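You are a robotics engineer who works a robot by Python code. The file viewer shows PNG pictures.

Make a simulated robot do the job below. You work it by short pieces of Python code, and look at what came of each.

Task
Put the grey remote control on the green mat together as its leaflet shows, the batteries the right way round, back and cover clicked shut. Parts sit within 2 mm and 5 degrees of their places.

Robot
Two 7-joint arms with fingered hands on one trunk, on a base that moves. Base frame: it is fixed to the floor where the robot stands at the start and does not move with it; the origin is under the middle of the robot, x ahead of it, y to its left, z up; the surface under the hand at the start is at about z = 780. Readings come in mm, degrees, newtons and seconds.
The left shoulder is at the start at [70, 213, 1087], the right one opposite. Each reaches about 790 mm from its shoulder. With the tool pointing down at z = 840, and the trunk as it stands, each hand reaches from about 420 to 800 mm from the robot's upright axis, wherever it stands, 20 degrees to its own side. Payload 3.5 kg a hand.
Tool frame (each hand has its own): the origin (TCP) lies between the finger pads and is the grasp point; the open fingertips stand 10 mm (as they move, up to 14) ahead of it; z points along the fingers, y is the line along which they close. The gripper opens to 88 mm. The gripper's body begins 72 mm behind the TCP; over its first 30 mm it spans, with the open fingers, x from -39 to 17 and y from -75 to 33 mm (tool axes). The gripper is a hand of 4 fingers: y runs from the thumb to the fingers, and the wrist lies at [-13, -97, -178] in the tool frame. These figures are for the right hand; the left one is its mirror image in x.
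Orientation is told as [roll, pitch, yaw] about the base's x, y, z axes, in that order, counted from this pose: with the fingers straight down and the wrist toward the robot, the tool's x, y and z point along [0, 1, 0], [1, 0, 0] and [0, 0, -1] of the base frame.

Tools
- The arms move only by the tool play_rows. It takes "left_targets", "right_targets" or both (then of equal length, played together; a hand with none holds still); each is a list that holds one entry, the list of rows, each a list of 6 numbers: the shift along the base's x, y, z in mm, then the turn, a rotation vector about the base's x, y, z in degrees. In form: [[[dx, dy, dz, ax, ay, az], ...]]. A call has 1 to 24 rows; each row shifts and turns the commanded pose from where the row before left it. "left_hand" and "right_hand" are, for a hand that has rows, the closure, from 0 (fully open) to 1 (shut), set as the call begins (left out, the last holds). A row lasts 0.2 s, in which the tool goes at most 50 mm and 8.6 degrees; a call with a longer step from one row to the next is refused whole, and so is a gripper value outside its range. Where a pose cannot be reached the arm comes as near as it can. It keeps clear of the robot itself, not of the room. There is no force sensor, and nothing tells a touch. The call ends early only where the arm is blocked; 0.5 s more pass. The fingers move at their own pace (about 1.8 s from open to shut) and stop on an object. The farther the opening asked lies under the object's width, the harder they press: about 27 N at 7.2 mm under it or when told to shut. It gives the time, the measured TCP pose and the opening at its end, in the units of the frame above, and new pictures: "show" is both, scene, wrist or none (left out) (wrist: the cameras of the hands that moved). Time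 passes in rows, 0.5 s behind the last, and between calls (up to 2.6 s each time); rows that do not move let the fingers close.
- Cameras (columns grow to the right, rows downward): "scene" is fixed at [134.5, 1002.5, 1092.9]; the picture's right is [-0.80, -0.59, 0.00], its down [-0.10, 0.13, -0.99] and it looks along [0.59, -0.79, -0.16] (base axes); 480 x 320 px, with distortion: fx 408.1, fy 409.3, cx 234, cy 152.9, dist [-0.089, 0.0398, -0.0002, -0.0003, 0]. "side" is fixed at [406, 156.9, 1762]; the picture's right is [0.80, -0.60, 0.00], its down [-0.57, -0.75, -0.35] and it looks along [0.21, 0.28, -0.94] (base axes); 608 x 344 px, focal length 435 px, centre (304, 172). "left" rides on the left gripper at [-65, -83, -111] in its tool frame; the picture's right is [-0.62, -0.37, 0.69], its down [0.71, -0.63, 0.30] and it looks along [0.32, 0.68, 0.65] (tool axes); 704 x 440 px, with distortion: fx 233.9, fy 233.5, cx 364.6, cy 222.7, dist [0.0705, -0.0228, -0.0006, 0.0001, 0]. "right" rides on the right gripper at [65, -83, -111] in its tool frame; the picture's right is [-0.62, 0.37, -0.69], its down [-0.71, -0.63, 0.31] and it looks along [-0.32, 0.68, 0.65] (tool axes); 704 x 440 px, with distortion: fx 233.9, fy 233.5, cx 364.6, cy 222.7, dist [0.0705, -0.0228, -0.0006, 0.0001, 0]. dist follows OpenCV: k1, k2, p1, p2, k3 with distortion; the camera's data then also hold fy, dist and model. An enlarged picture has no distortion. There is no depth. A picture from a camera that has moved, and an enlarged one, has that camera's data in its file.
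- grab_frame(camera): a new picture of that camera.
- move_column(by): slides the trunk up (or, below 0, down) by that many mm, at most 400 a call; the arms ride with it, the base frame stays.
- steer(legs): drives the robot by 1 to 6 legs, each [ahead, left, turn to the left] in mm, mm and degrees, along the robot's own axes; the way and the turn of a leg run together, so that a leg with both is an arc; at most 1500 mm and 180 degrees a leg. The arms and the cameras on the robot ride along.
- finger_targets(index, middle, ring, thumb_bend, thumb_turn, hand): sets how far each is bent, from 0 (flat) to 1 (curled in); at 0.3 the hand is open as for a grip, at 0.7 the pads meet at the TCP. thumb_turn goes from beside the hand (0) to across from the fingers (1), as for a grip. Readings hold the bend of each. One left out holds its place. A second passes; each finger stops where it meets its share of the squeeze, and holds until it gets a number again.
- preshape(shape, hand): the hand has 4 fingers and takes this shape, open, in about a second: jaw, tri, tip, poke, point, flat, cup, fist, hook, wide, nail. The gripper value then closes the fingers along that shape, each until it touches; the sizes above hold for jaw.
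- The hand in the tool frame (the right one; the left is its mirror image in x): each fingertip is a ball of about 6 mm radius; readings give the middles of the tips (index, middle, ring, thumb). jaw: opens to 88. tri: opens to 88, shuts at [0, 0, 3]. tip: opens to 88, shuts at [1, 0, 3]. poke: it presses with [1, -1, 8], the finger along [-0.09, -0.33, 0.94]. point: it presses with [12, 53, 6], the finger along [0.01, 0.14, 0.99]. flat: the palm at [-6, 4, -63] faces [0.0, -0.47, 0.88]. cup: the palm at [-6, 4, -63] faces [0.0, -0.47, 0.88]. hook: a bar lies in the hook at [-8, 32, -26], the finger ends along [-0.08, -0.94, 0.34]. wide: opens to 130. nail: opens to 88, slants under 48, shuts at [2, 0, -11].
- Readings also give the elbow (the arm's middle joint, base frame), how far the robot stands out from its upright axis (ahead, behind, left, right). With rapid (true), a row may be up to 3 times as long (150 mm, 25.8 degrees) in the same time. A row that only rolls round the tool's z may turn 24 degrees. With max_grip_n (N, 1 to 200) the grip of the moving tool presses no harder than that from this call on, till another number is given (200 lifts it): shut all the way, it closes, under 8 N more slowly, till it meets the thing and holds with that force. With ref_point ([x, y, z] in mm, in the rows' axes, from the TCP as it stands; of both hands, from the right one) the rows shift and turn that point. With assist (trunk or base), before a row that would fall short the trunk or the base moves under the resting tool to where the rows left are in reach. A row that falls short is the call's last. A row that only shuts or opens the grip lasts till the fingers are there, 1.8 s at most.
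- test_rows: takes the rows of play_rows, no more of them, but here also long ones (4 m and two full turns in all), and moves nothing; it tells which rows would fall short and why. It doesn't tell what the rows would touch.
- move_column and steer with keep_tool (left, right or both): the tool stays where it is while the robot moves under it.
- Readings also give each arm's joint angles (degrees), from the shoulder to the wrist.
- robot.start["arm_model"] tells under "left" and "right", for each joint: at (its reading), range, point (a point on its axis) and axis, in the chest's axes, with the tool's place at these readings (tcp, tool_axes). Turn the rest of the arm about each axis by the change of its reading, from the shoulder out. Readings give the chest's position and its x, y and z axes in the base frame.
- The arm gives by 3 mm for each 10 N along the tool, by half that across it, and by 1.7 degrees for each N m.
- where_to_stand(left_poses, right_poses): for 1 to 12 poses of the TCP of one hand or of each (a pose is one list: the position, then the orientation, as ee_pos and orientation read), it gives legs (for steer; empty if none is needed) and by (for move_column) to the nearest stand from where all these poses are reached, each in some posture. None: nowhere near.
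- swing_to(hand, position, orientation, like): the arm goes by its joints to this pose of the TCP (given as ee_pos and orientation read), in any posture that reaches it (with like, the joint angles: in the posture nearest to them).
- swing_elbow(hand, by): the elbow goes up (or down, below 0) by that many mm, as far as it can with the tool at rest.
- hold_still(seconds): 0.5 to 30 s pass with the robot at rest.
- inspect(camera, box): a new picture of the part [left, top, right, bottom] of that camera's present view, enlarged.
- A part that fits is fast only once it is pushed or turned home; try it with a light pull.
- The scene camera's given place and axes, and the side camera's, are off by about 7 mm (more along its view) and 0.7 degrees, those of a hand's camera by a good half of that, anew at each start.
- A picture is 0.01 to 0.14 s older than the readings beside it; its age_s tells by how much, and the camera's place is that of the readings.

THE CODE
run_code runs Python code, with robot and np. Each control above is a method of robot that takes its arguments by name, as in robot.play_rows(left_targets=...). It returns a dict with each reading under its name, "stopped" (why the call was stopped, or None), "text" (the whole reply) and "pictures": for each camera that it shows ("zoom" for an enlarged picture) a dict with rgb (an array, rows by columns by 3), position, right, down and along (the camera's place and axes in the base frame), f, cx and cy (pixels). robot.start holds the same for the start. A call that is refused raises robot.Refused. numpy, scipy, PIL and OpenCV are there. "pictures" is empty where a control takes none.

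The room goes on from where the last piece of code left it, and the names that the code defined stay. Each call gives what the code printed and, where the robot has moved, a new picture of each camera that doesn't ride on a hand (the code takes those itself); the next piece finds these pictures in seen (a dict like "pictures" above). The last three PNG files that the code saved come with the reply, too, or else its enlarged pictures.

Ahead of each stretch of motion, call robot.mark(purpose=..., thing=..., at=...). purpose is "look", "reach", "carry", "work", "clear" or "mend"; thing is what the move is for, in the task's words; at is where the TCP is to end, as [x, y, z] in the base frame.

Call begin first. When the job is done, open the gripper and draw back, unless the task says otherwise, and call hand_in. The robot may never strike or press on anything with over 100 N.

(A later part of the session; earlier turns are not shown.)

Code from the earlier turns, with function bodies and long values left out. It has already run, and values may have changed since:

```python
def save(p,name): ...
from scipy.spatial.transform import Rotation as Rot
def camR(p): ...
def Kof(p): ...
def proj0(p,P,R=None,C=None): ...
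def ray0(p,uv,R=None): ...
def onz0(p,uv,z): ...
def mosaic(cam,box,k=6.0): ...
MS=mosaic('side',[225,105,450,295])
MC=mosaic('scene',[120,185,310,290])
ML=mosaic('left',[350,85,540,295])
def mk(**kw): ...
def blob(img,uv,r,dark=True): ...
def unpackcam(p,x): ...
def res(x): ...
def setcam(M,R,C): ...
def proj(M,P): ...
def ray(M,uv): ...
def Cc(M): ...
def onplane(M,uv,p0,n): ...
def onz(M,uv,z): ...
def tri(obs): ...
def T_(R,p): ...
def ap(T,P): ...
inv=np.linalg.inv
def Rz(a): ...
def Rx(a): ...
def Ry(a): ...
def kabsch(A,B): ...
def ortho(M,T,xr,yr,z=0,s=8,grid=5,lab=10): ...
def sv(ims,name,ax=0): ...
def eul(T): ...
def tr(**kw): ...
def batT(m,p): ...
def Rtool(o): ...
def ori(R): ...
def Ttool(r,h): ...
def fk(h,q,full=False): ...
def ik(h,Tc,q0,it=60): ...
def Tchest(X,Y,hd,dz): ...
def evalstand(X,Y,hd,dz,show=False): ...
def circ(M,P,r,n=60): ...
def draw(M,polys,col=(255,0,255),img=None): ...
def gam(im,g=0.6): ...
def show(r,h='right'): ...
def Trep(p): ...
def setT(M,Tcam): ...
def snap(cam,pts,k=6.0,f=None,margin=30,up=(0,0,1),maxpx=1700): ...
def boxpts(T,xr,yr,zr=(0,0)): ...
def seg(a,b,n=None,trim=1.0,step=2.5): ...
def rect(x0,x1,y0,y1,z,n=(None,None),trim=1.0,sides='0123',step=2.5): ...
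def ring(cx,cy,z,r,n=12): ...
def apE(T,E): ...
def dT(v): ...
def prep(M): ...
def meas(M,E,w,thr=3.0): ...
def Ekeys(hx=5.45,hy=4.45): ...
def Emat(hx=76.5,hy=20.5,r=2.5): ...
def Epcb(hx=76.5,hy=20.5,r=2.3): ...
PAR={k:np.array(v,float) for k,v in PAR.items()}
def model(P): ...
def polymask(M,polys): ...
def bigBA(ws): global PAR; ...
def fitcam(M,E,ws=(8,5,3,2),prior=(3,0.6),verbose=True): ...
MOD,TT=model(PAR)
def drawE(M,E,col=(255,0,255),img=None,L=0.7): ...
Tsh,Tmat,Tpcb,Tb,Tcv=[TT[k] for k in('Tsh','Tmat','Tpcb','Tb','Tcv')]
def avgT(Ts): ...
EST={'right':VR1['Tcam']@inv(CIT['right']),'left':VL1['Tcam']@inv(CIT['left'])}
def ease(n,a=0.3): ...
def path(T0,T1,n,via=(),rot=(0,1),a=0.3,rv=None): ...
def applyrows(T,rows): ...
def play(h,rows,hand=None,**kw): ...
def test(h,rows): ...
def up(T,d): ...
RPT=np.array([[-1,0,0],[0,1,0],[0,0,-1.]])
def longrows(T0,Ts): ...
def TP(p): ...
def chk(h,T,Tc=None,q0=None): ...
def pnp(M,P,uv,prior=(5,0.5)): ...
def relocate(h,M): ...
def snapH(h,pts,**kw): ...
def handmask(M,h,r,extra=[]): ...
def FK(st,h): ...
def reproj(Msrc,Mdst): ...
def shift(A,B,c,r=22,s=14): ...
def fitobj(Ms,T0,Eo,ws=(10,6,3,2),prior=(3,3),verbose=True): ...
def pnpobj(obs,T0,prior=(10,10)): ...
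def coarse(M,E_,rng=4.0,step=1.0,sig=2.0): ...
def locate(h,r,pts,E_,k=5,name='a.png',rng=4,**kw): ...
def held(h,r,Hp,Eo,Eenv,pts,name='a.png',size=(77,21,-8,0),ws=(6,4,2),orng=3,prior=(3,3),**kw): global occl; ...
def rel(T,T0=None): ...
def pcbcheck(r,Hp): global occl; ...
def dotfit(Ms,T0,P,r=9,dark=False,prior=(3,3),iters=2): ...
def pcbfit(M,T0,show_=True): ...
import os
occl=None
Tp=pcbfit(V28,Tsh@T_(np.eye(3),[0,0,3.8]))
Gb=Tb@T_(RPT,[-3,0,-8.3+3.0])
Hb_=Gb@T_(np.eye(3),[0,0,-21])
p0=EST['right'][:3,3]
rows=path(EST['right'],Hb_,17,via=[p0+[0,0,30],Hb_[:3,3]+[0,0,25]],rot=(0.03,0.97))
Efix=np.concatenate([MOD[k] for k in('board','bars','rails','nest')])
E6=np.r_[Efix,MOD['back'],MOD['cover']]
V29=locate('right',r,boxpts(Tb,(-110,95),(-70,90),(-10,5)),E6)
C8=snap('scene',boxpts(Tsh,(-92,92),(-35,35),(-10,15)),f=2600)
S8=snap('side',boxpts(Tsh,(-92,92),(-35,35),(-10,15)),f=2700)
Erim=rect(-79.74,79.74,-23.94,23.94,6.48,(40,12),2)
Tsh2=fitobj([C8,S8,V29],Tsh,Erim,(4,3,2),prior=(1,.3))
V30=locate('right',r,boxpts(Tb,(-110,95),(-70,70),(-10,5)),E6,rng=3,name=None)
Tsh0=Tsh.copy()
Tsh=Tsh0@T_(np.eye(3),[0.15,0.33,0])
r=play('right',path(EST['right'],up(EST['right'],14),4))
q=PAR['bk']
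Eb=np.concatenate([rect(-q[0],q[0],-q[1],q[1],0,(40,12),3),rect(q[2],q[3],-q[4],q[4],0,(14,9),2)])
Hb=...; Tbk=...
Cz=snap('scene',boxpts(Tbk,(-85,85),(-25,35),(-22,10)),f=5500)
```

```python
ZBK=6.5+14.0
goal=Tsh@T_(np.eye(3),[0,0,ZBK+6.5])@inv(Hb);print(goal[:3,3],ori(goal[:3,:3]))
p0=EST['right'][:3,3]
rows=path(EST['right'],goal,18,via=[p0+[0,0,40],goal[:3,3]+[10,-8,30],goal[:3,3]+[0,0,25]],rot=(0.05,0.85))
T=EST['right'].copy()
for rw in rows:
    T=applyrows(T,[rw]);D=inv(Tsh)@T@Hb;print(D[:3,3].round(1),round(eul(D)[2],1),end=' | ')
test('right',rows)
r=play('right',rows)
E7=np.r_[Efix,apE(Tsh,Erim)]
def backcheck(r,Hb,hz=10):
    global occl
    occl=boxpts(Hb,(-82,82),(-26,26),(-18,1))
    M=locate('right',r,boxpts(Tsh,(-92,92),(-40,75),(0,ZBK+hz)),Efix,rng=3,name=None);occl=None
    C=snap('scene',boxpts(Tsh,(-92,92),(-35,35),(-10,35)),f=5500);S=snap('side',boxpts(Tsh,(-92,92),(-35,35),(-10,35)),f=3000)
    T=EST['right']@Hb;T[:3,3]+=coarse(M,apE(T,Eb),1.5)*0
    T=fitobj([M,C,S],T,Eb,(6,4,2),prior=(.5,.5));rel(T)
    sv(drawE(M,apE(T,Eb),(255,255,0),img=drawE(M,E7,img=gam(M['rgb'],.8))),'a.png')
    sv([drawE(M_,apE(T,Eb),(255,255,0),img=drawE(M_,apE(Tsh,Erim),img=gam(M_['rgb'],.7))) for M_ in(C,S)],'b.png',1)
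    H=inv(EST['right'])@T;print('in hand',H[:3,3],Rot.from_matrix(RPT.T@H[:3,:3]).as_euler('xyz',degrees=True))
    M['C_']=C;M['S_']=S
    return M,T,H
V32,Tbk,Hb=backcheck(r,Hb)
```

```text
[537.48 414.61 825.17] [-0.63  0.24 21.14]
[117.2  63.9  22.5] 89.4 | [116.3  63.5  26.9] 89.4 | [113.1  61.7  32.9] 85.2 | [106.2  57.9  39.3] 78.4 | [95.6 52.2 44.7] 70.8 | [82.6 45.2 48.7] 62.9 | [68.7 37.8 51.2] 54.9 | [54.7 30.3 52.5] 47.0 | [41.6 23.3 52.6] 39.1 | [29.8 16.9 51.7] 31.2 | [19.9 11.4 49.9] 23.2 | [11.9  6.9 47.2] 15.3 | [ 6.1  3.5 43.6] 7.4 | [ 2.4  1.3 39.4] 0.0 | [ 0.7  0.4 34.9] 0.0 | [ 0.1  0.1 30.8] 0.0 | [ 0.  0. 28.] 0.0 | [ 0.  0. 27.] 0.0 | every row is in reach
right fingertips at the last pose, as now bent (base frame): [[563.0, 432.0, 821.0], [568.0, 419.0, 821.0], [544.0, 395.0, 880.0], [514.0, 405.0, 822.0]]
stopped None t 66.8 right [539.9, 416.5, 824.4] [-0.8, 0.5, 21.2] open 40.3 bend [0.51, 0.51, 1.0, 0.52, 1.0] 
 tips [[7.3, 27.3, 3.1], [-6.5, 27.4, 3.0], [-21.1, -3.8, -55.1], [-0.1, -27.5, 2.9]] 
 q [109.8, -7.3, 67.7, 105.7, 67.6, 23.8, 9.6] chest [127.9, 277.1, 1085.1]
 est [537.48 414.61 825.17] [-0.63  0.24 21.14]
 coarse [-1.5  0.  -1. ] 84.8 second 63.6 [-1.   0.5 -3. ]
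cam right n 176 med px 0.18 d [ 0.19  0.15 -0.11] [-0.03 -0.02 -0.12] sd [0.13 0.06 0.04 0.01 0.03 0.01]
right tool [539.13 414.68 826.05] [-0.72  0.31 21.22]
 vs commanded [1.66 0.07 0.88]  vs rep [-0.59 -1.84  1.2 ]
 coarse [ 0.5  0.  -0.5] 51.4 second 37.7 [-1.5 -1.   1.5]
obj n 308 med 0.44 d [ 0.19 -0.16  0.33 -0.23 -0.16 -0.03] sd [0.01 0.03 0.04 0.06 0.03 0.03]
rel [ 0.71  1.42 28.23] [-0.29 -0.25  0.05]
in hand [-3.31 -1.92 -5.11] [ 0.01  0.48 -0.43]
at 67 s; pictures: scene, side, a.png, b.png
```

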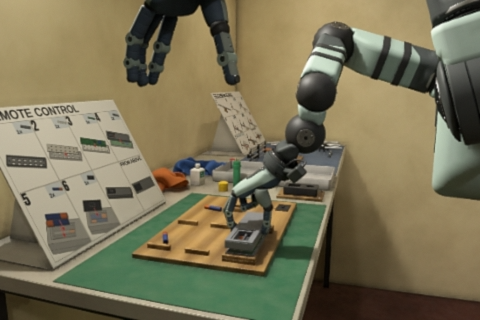

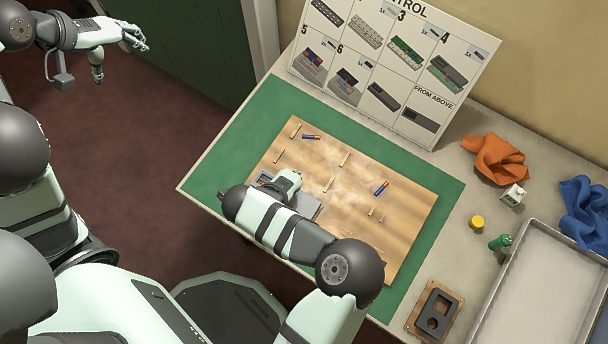

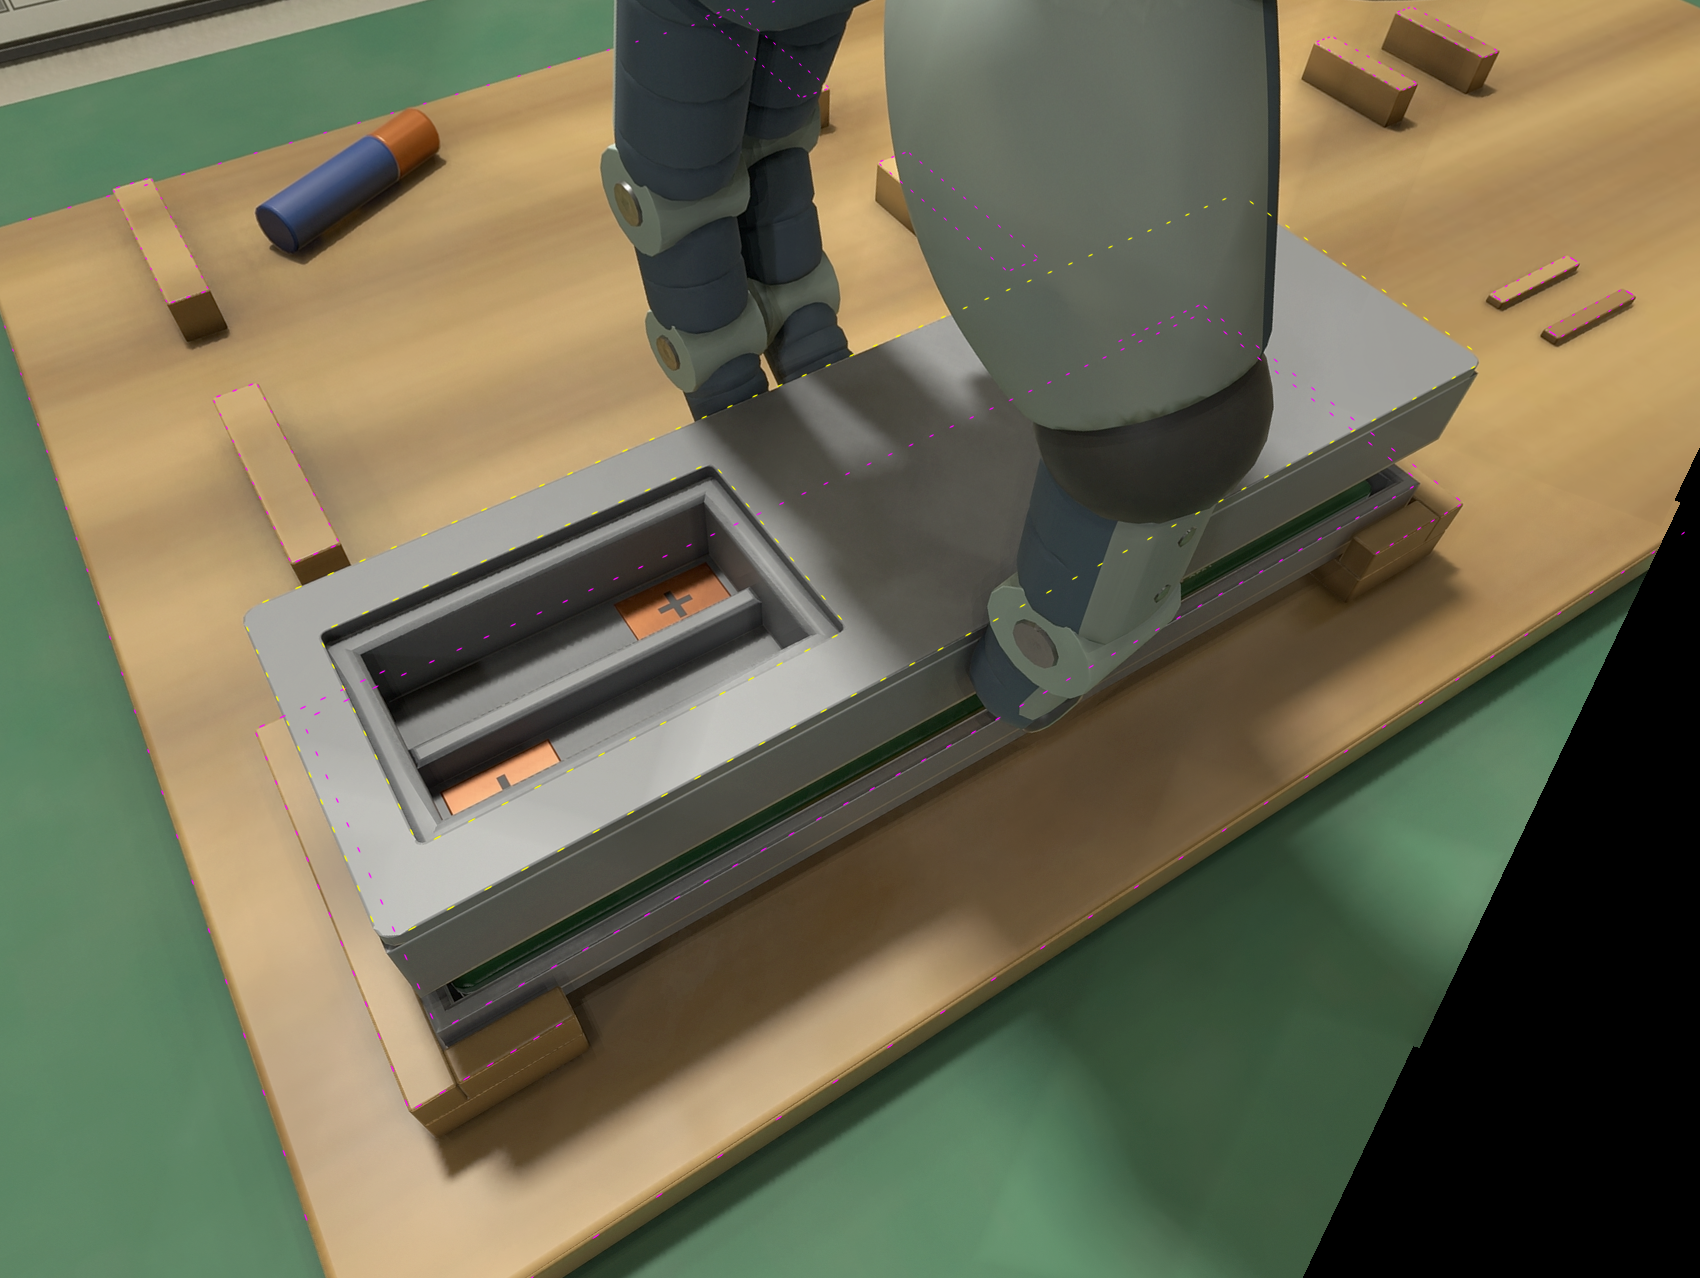

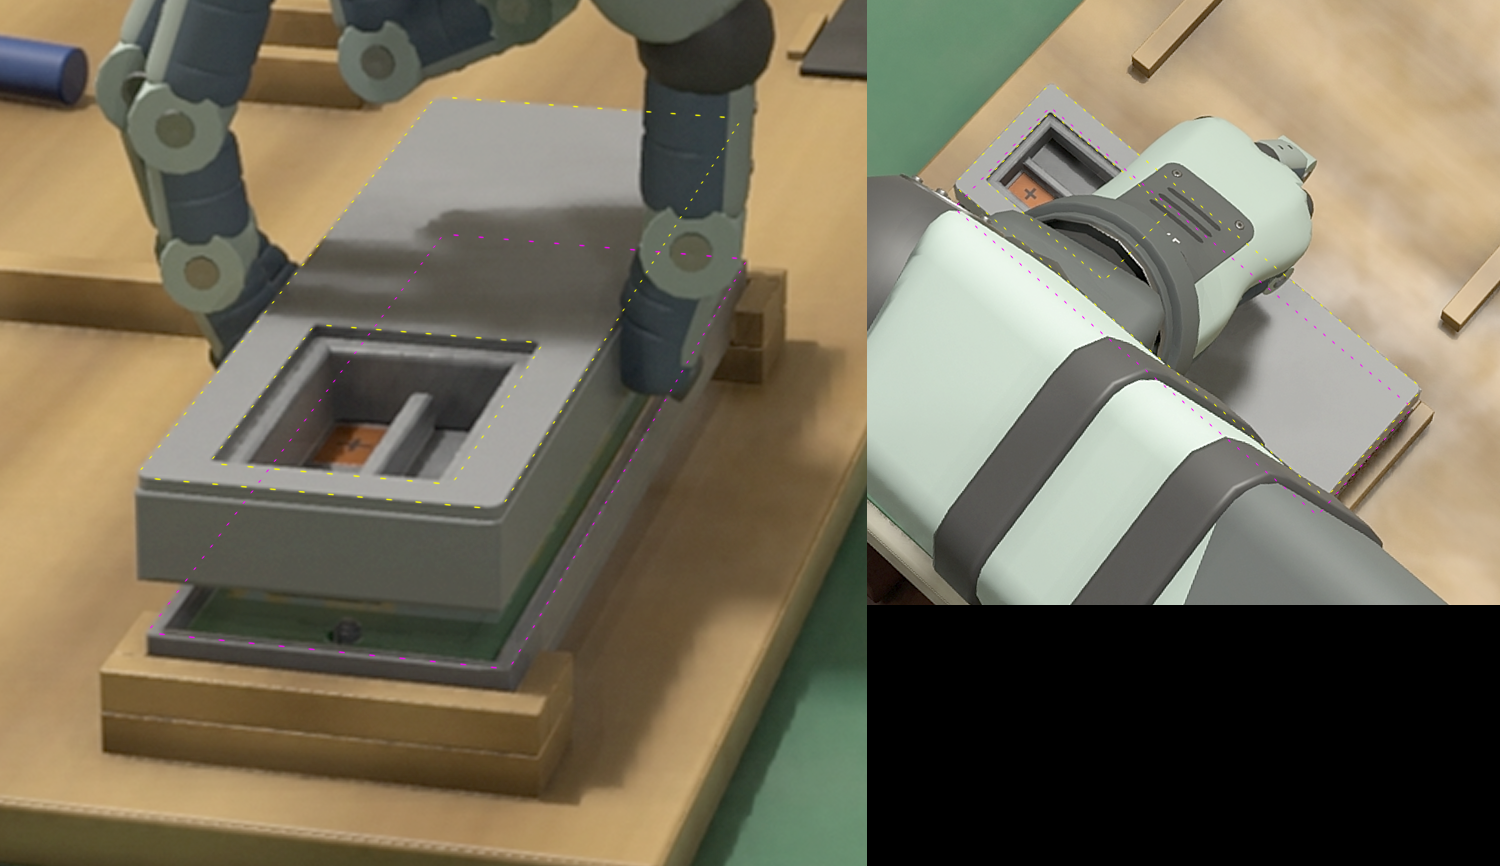

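```python
goal=Tsh@T_(np.eye(3),[0.1,0.2,ZBK+3.3])@inv(Hb)
r=play('right',path(EST['right'],goal,4,via=[goal[:3,3]+[0,0,2.5]],rot=(0,.8)))
V33,Tbk,Hb=backcheck(r,Hb);os.remove('a.png')
```

```text
stopped None t 68.1 right [539.7, 414.3, 820.9] [-0.2, 0.2, 21.1] open 40.3 bend [0.51, 0.51, 1.0, 0.52, 1.0] 
 tips [[7.3, 27.3, 3.1], [-6.5, 27.4, 3.0], [-21.1, -3.8, -55.1], [-0.1, -27.5, 2.9]] 
 q [109.3, -7.1, 67.2, 106.4, 67.0, 25.0, 10.1] chest [127.9, 277.1, 1085.1]
 est [537.79 414.85 821.65] [-0.48  0.01 21.17]
 coarse [0.5 1.  0.5] 77.3 second 65.6 [-1.5  0.   1.5]
cam right n 172 med px 0.22 d [0.25 0.03 0.08] [ 0.03 -0.04 -0.1 ] sd [0.14 0.08 0.05 0.02 0.03 0.01]
right tool [537.54 413.98 821.2 ] [-0.18  0.1  21.24]
 vs commanded [-0.26 -0.87 -0.45]  vs rep [ 0.21 -2.09  0.48]
 coarse [ 0.5  0.5 -1. ] 51.2 second 37.3 [-1.   1.5  0.5]
obj n 315 med 0.4 d [-0.04  0.07 -0.19 -0.01  0.07 -0.02] sd [0.01 0.03 0.04 0.05 0.03 0.03]
rel [ 0.81 -0.27 23.14] [-0.1   0.37  0.05]
in hand [-3.27 -1.85 -4.92] [ 0.    0.55 -0.45]
at 68 s; pictures: scene, side, b.png
```

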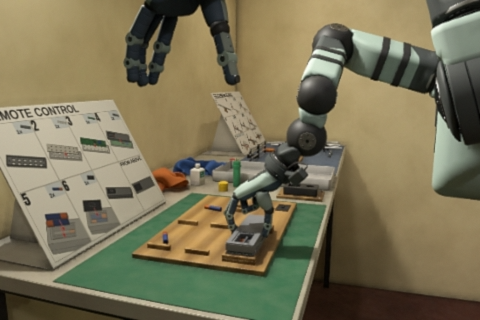

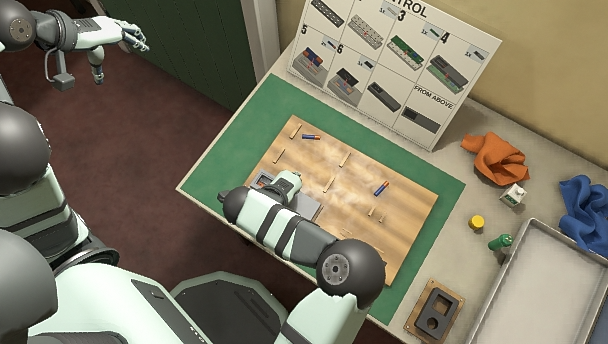

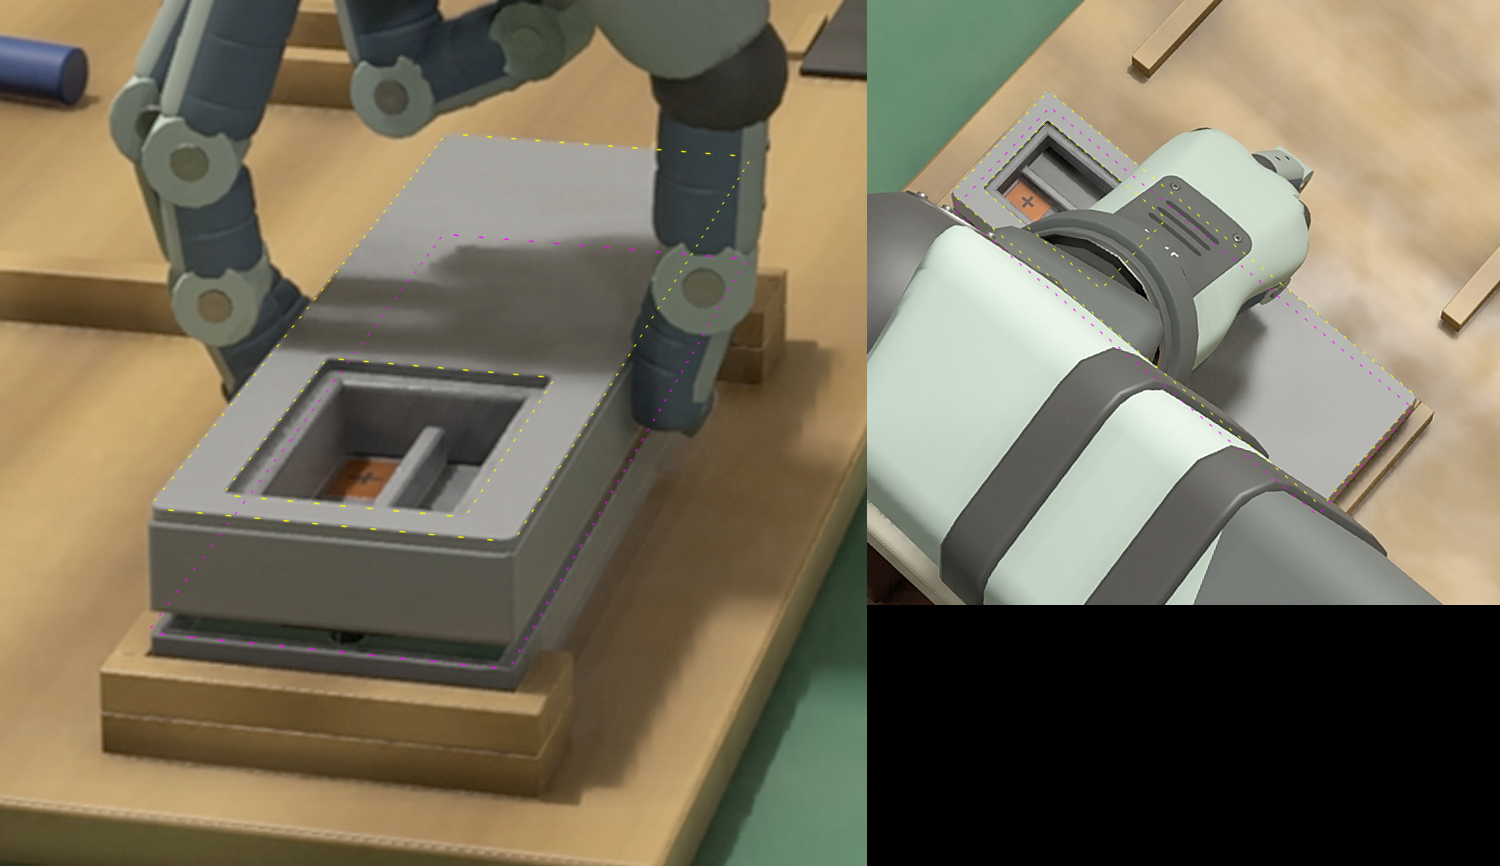

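```python
d=Tsh[:3,:3]@np.array([-0.6,0.15,0]);rv=Tsh[:3,1]*-0.2
r=play('right',[np.r_[d+[0,0,-0.3],rv],[0,0,-1.4,0,0,0],[0,0,-1.4,0,0,0]])
V34,Tbk,Hb=backcheck(r,Hb,5)
```

```text
stopped None t 69.1 right [539.4, 416.3, 816.9] [-0.8, 0.0, 21.4] open 40.3 bend [0.51, 0.51, 1.0, 0.52, 1.0] 
 tips [[7.3, 27.3, 3.1], [-6.5, 27.4, 3.0], [-21.1, -3.8, -55.1], [-0.1, -27.5, 2.9]] 
 q [109.1, -7.9, 66.9, 105.8, 67.3, 25.0, 10.2] chest [127.5, 277.1, 1085.2]
 est [537.46 414.59 818.1 ] [-0.38  0.1  21.24]
 coarse [ 0.5 -0.5 -2. ] 76.6 second 61.1 [-2.  -1.5  0. ]
cam right n 168 med px 0.2 d [0.62 0.51 0.02] [-0.17 -0.08 -0.08] sd [0.12 0.06 0.04 0.01 0.03 0.01]
right tool [537.27 415.28 819.92] [-0.69  0.01 21.29]
 vs commanded [-0.19  0.69  1.82]  vs rep [-0.4  -1.23  1.68]
 coarse [0. 0. 0.] 53.5 second 35.8 [ 1.   1.  -1.5]
obj n 311 med 0.39 d [0.03 0.02 0.02 0.04 0.12 0.05] sd [0.01 0.03 0.04 0.05 0.03 0.03]
rel [-0.52 -0.04 21.9 ] [ 0.03 -0.02  0.16]
in hand [-3.29 -1.83 -4.93] [ 0.04  0.67 -0.4 ]
at 69 s; pictures: scene, side, a.png, b.png
```

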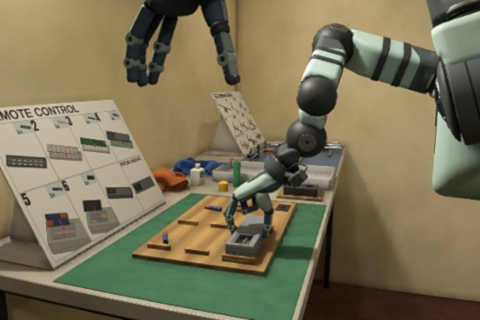

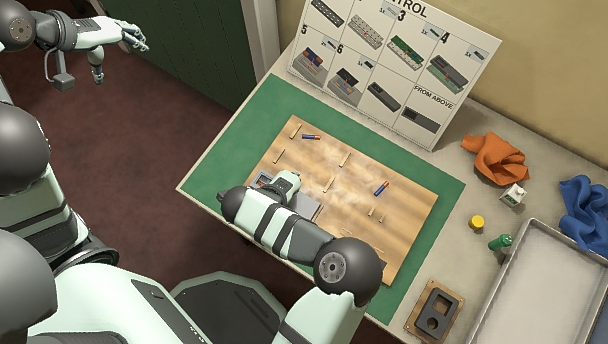

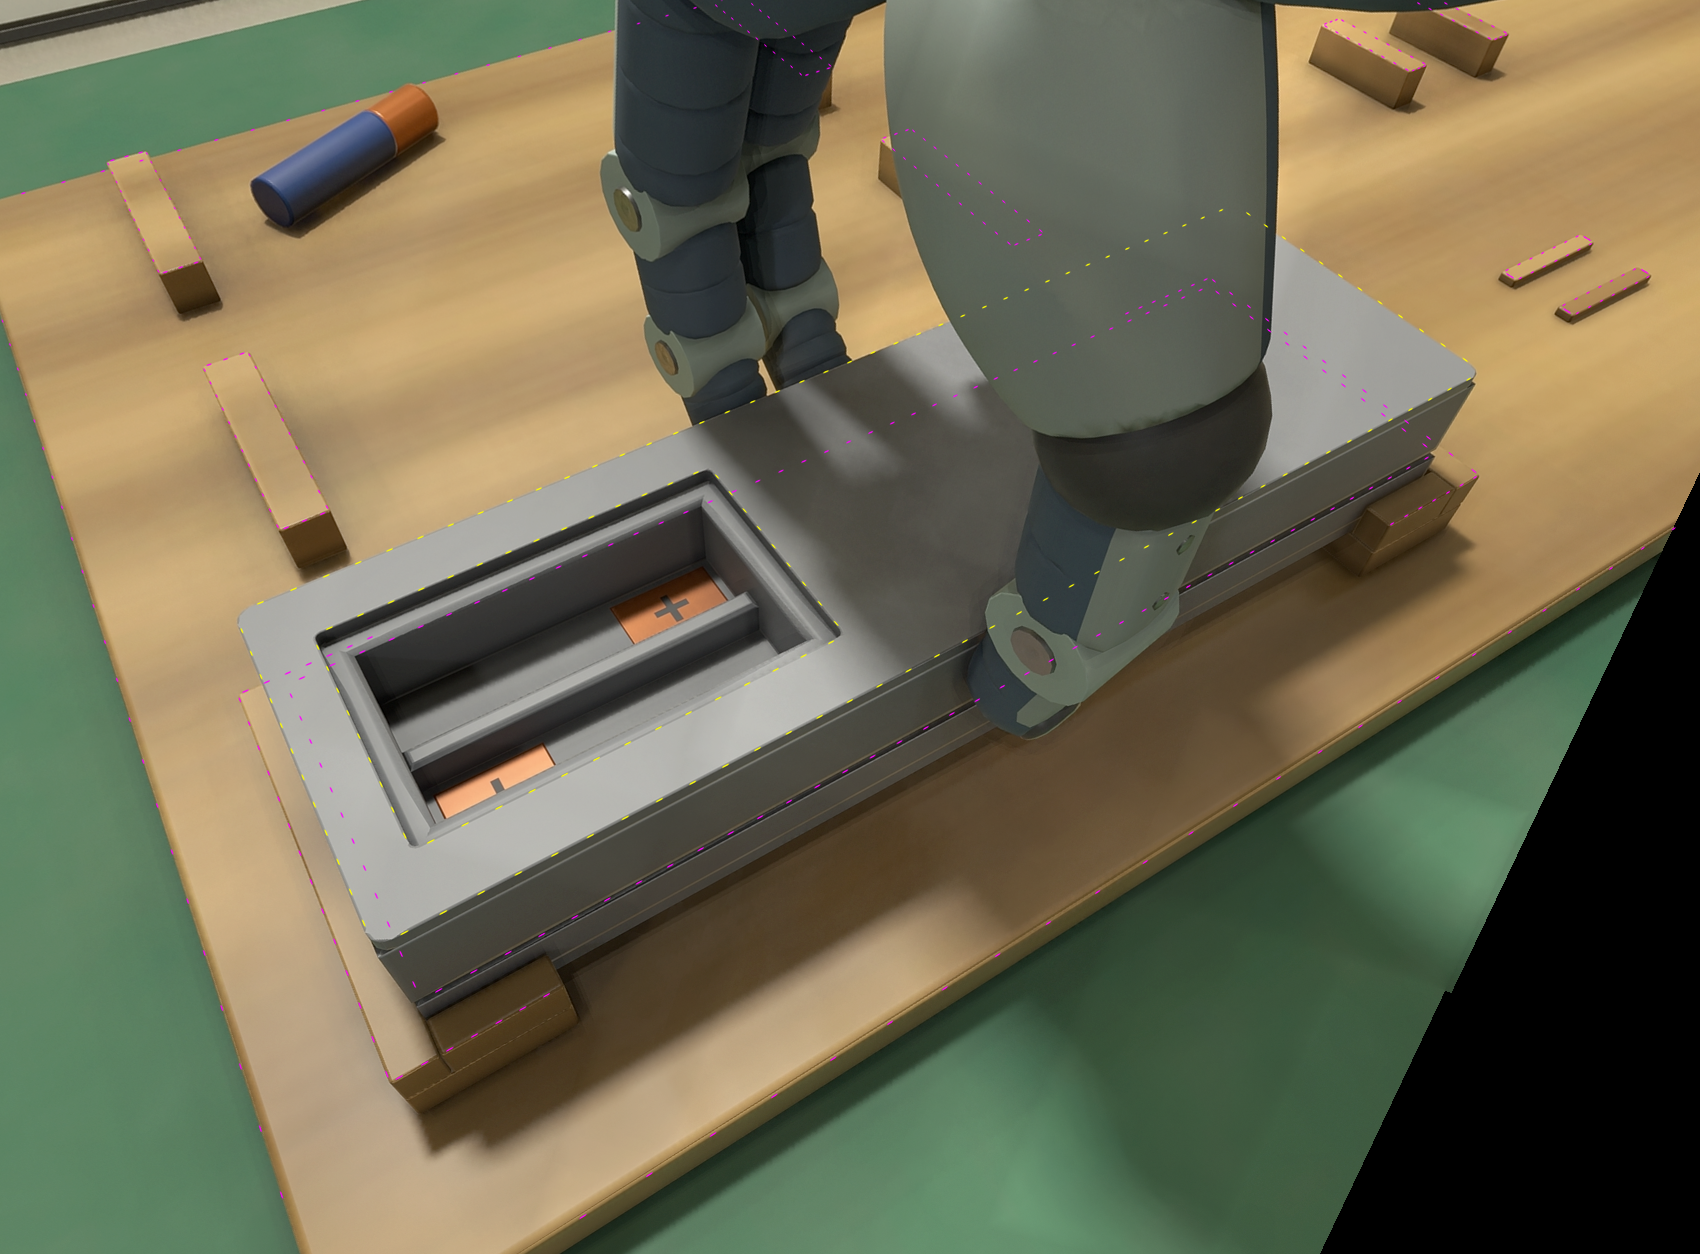

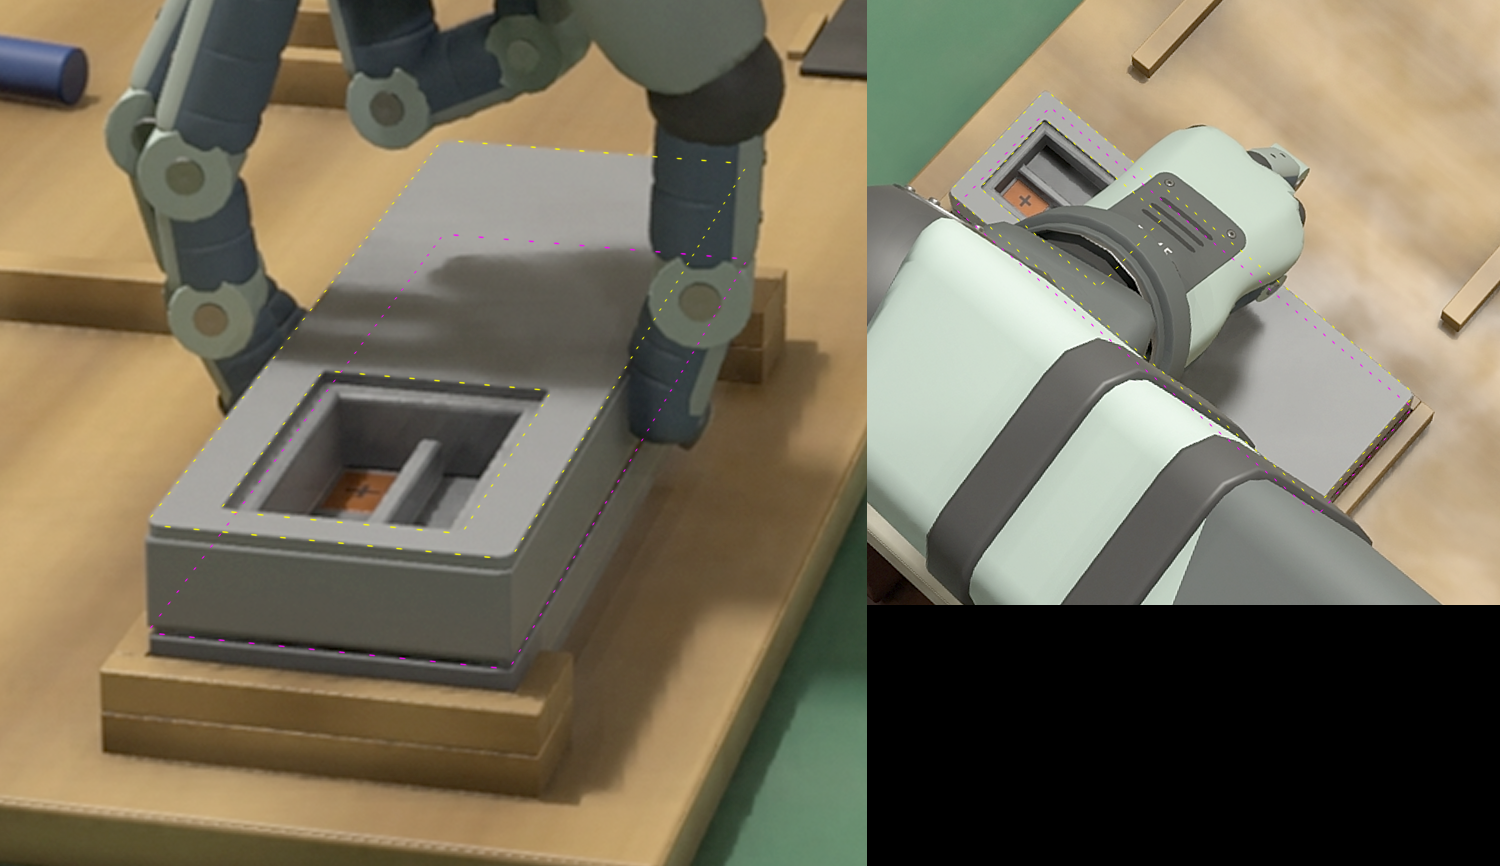

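```python
robot.mark(purpose='work',thing='back, pressed shut',at=up(EST['right'],-2)[:3,3].round().tolist())
d=Tsh[:3,:3]@np.array([0.3,0,0])
CMDz=818.1
r=play('right',[np.r_[d+[0,0,-0.5],0,0,0],[0,0,-1.5,0,0,0],[0,0,-2,0,0,0],[0,0,-1.5,0,0,0],[0]*6],hand=1.0,max_grip_n=25);CMDz-=5.5
EST['right'][2,3]+=3.5
V35,Tbk,Hb=backcheck(r,Hb,5);print(CMDz,EST['right'][2,3])
```

```text
stopped None t 70.1 right [539.1, 415.8, 816.2] [-0.7, -0.1, 21.4] open 36.7 bend [0.52, 0.52, 1.0, 0.55, 1.0] 
 tips [[7.2, 25.9, 2.9], [-7.3, 25.8, 2.6], [-21.1, -3.1, -55.1], [-0.1, -27.5, 2.9]] 
 q [108.8, -7.9, 66.5, 105.5, 66.8, 25.3, 9.8] chest [127.3, 276.2, 1085.9]
 est [537.38 415.   814.42] [-0.69  0.01 21.29]
 coarse [0. 0. 0.] 80.3 second 62.8 [-2.5 -1.   1.5]
cam right n 169 med px 0.24 d [ 0.35  0.46 -0.01] [-0.12  0.01 -0.09] sd [0.12 0.07 0.05 0.02 0.03 0.01]
right tool [537.63 415.16 817.9 ] [-0.62 -0.17 21.25]
 vs commanded [ 0.25  0.15 -0.02]  vs rep [-1.19 -2.14  1.49]
 coarse [0. 0. 0.] 49.8 second 37.2 [ 1.5  1.  -1.5]
obj n 304 med 0.41 d [-0.08 -0.51  0.91 -0.17 -0.08 -0.04] sd [0.01 0.03 0.04 0.05 0.03 0.03]
rel [-0.35 -0.28 20.77] [ 0.04 -0.02  0.08]
in hand [-3.22 -2.35 -5.84] [-0.13  0.59 -0.43]
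812.6 817.8954871474189
at 70 s; pictures: scene, side, a.png, b.png
```

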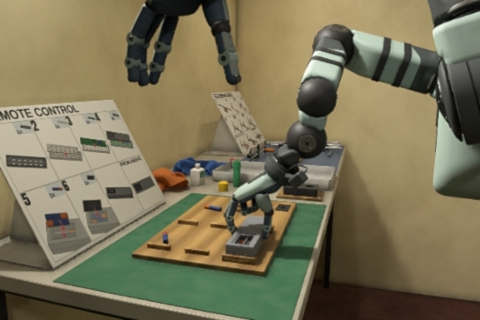

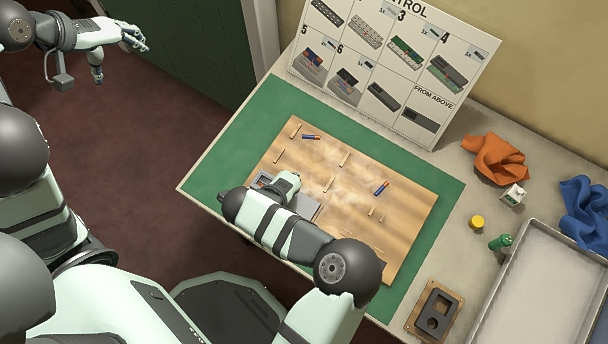

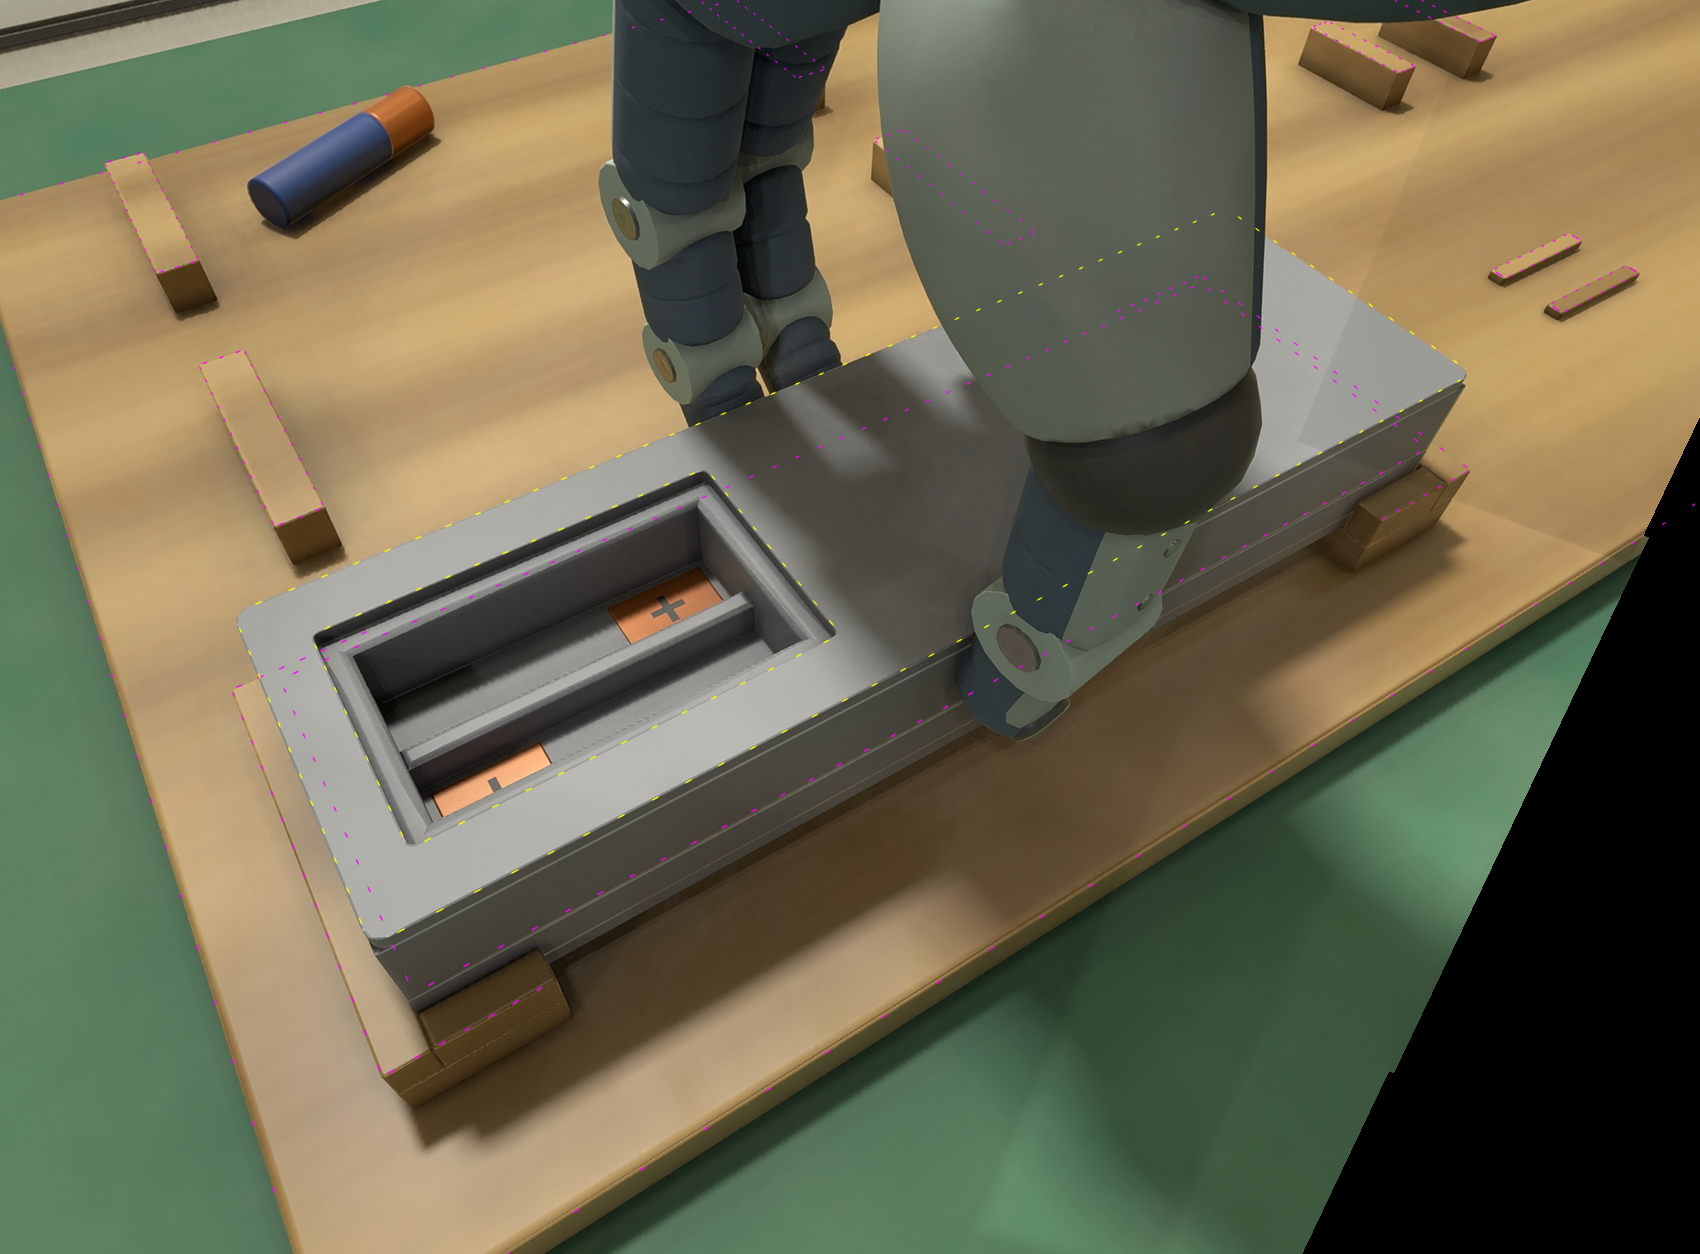

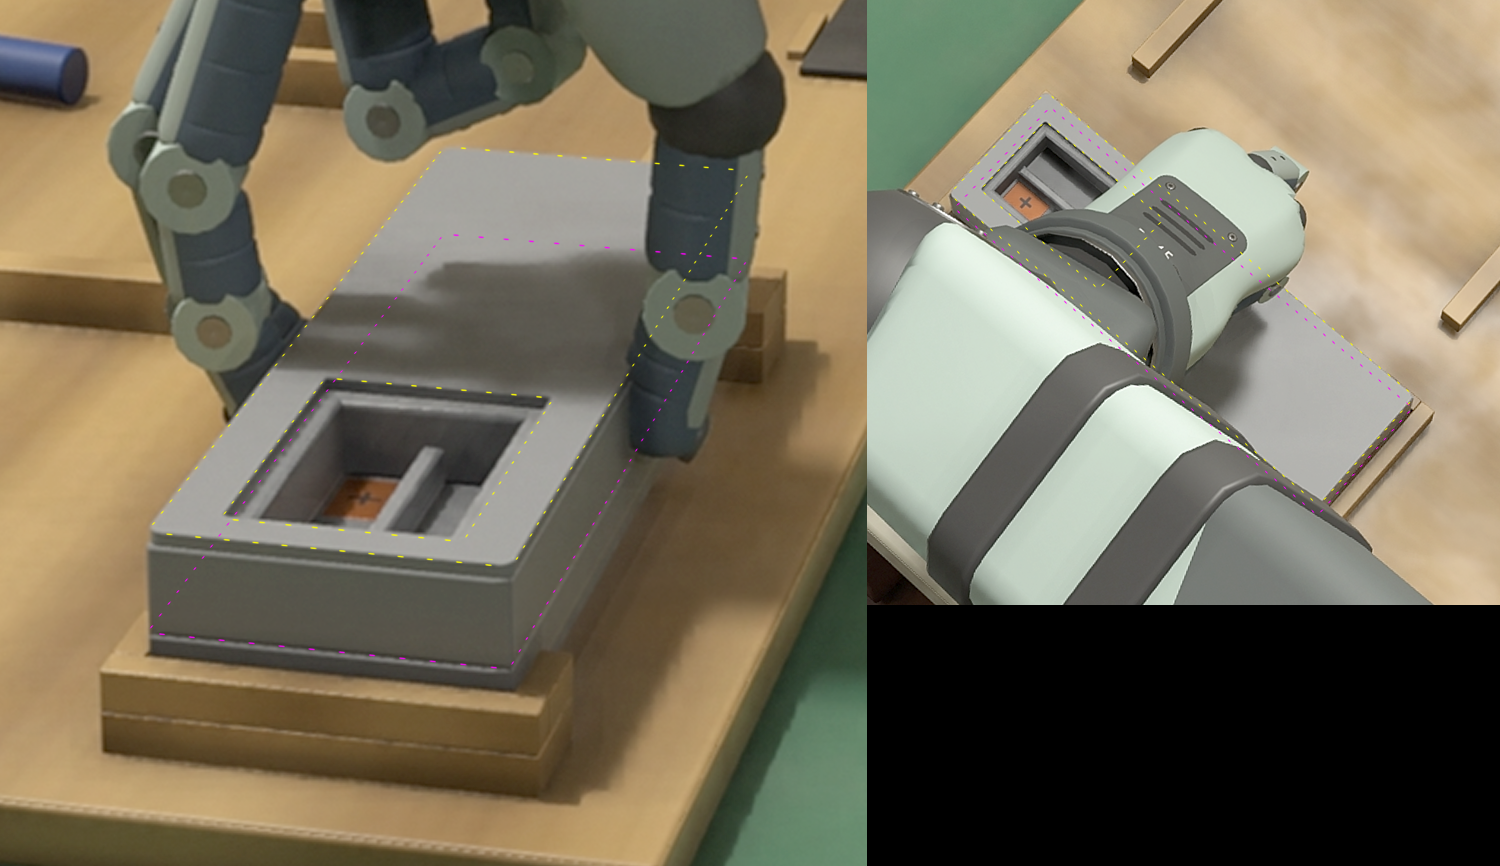

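```python
robot.mark(purpose='work',thing='back, light pull to check the click',at=up(EST['right'],2.5)[:3,3].round().tolist())
r=play('right',[[0,0,1.8,0,0,0],[0,0,2.6,0,0,0],[0,0,2.4,0,0,0],[0,0,1.2,0,0,0]]);CMDz+=8.0
EST['right'][2,3]=CMDz
V36,Tbk,Hb=backcheck(r,Hb,5);print(CMDz,EST['right'][2,3])
```

```text
stopped None t 71.1 right [539.7, 415.4, 819.9] [-0.8, 0.2, 21.3] open 36.0 bend [0.52, 0.52, 1.0, 0.55, 1.0] 
 tips [[7.2, 25.9, 2.9], [-7.3, 25.8, 2.6], [-21.1, -3.1, -55.1], [-0.1, -27.5, 2.9]] 
 q [109.4, -7.9, 66.9, 105.9, 67.3, 24.6, 10.2] chest [127.5, 277.0, 1084.2]
 est [537.63 415.16 825.9 ] [-0.62 -0.17 21.25]
 coarse [0. 0. 1.] 76.1 second 64.1 [ 0.5  0.5 -1. ]
cam right n 167 med px 0.2 d [0.26 0.4  0.09] [-0.15  0.05 -0.07] sd [0.12 0.06 0.05 0.02 0.03 0.01]
right tool [537.8  415.12 819.73] [-0.76  0.08 21.27]
 vs commanded [ 0.17 -0.03 -0.87]  vs rep [-0.6  -2.69  1.01]
 coarse [ 0.  0. -1.] 49.8 second 36.3 [-1.5 -0.5  0.5]
obj n 310 med 0.37 d [-0.16  0.   -0.75  0.31 -0.39 -0.17] sd [0.01 0.03 0.04 0.05 0.03 0.03]
rel [-0.43 -0.11 21.88] [ 0.11 -0.55 -0.07]
in hand [-3.05 -2.34 -5.09] [ 0.18  0.2  -0.61]
820.6 819.7262809945036
at 71 s; pictures: scene, side, a.png, b.png
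```

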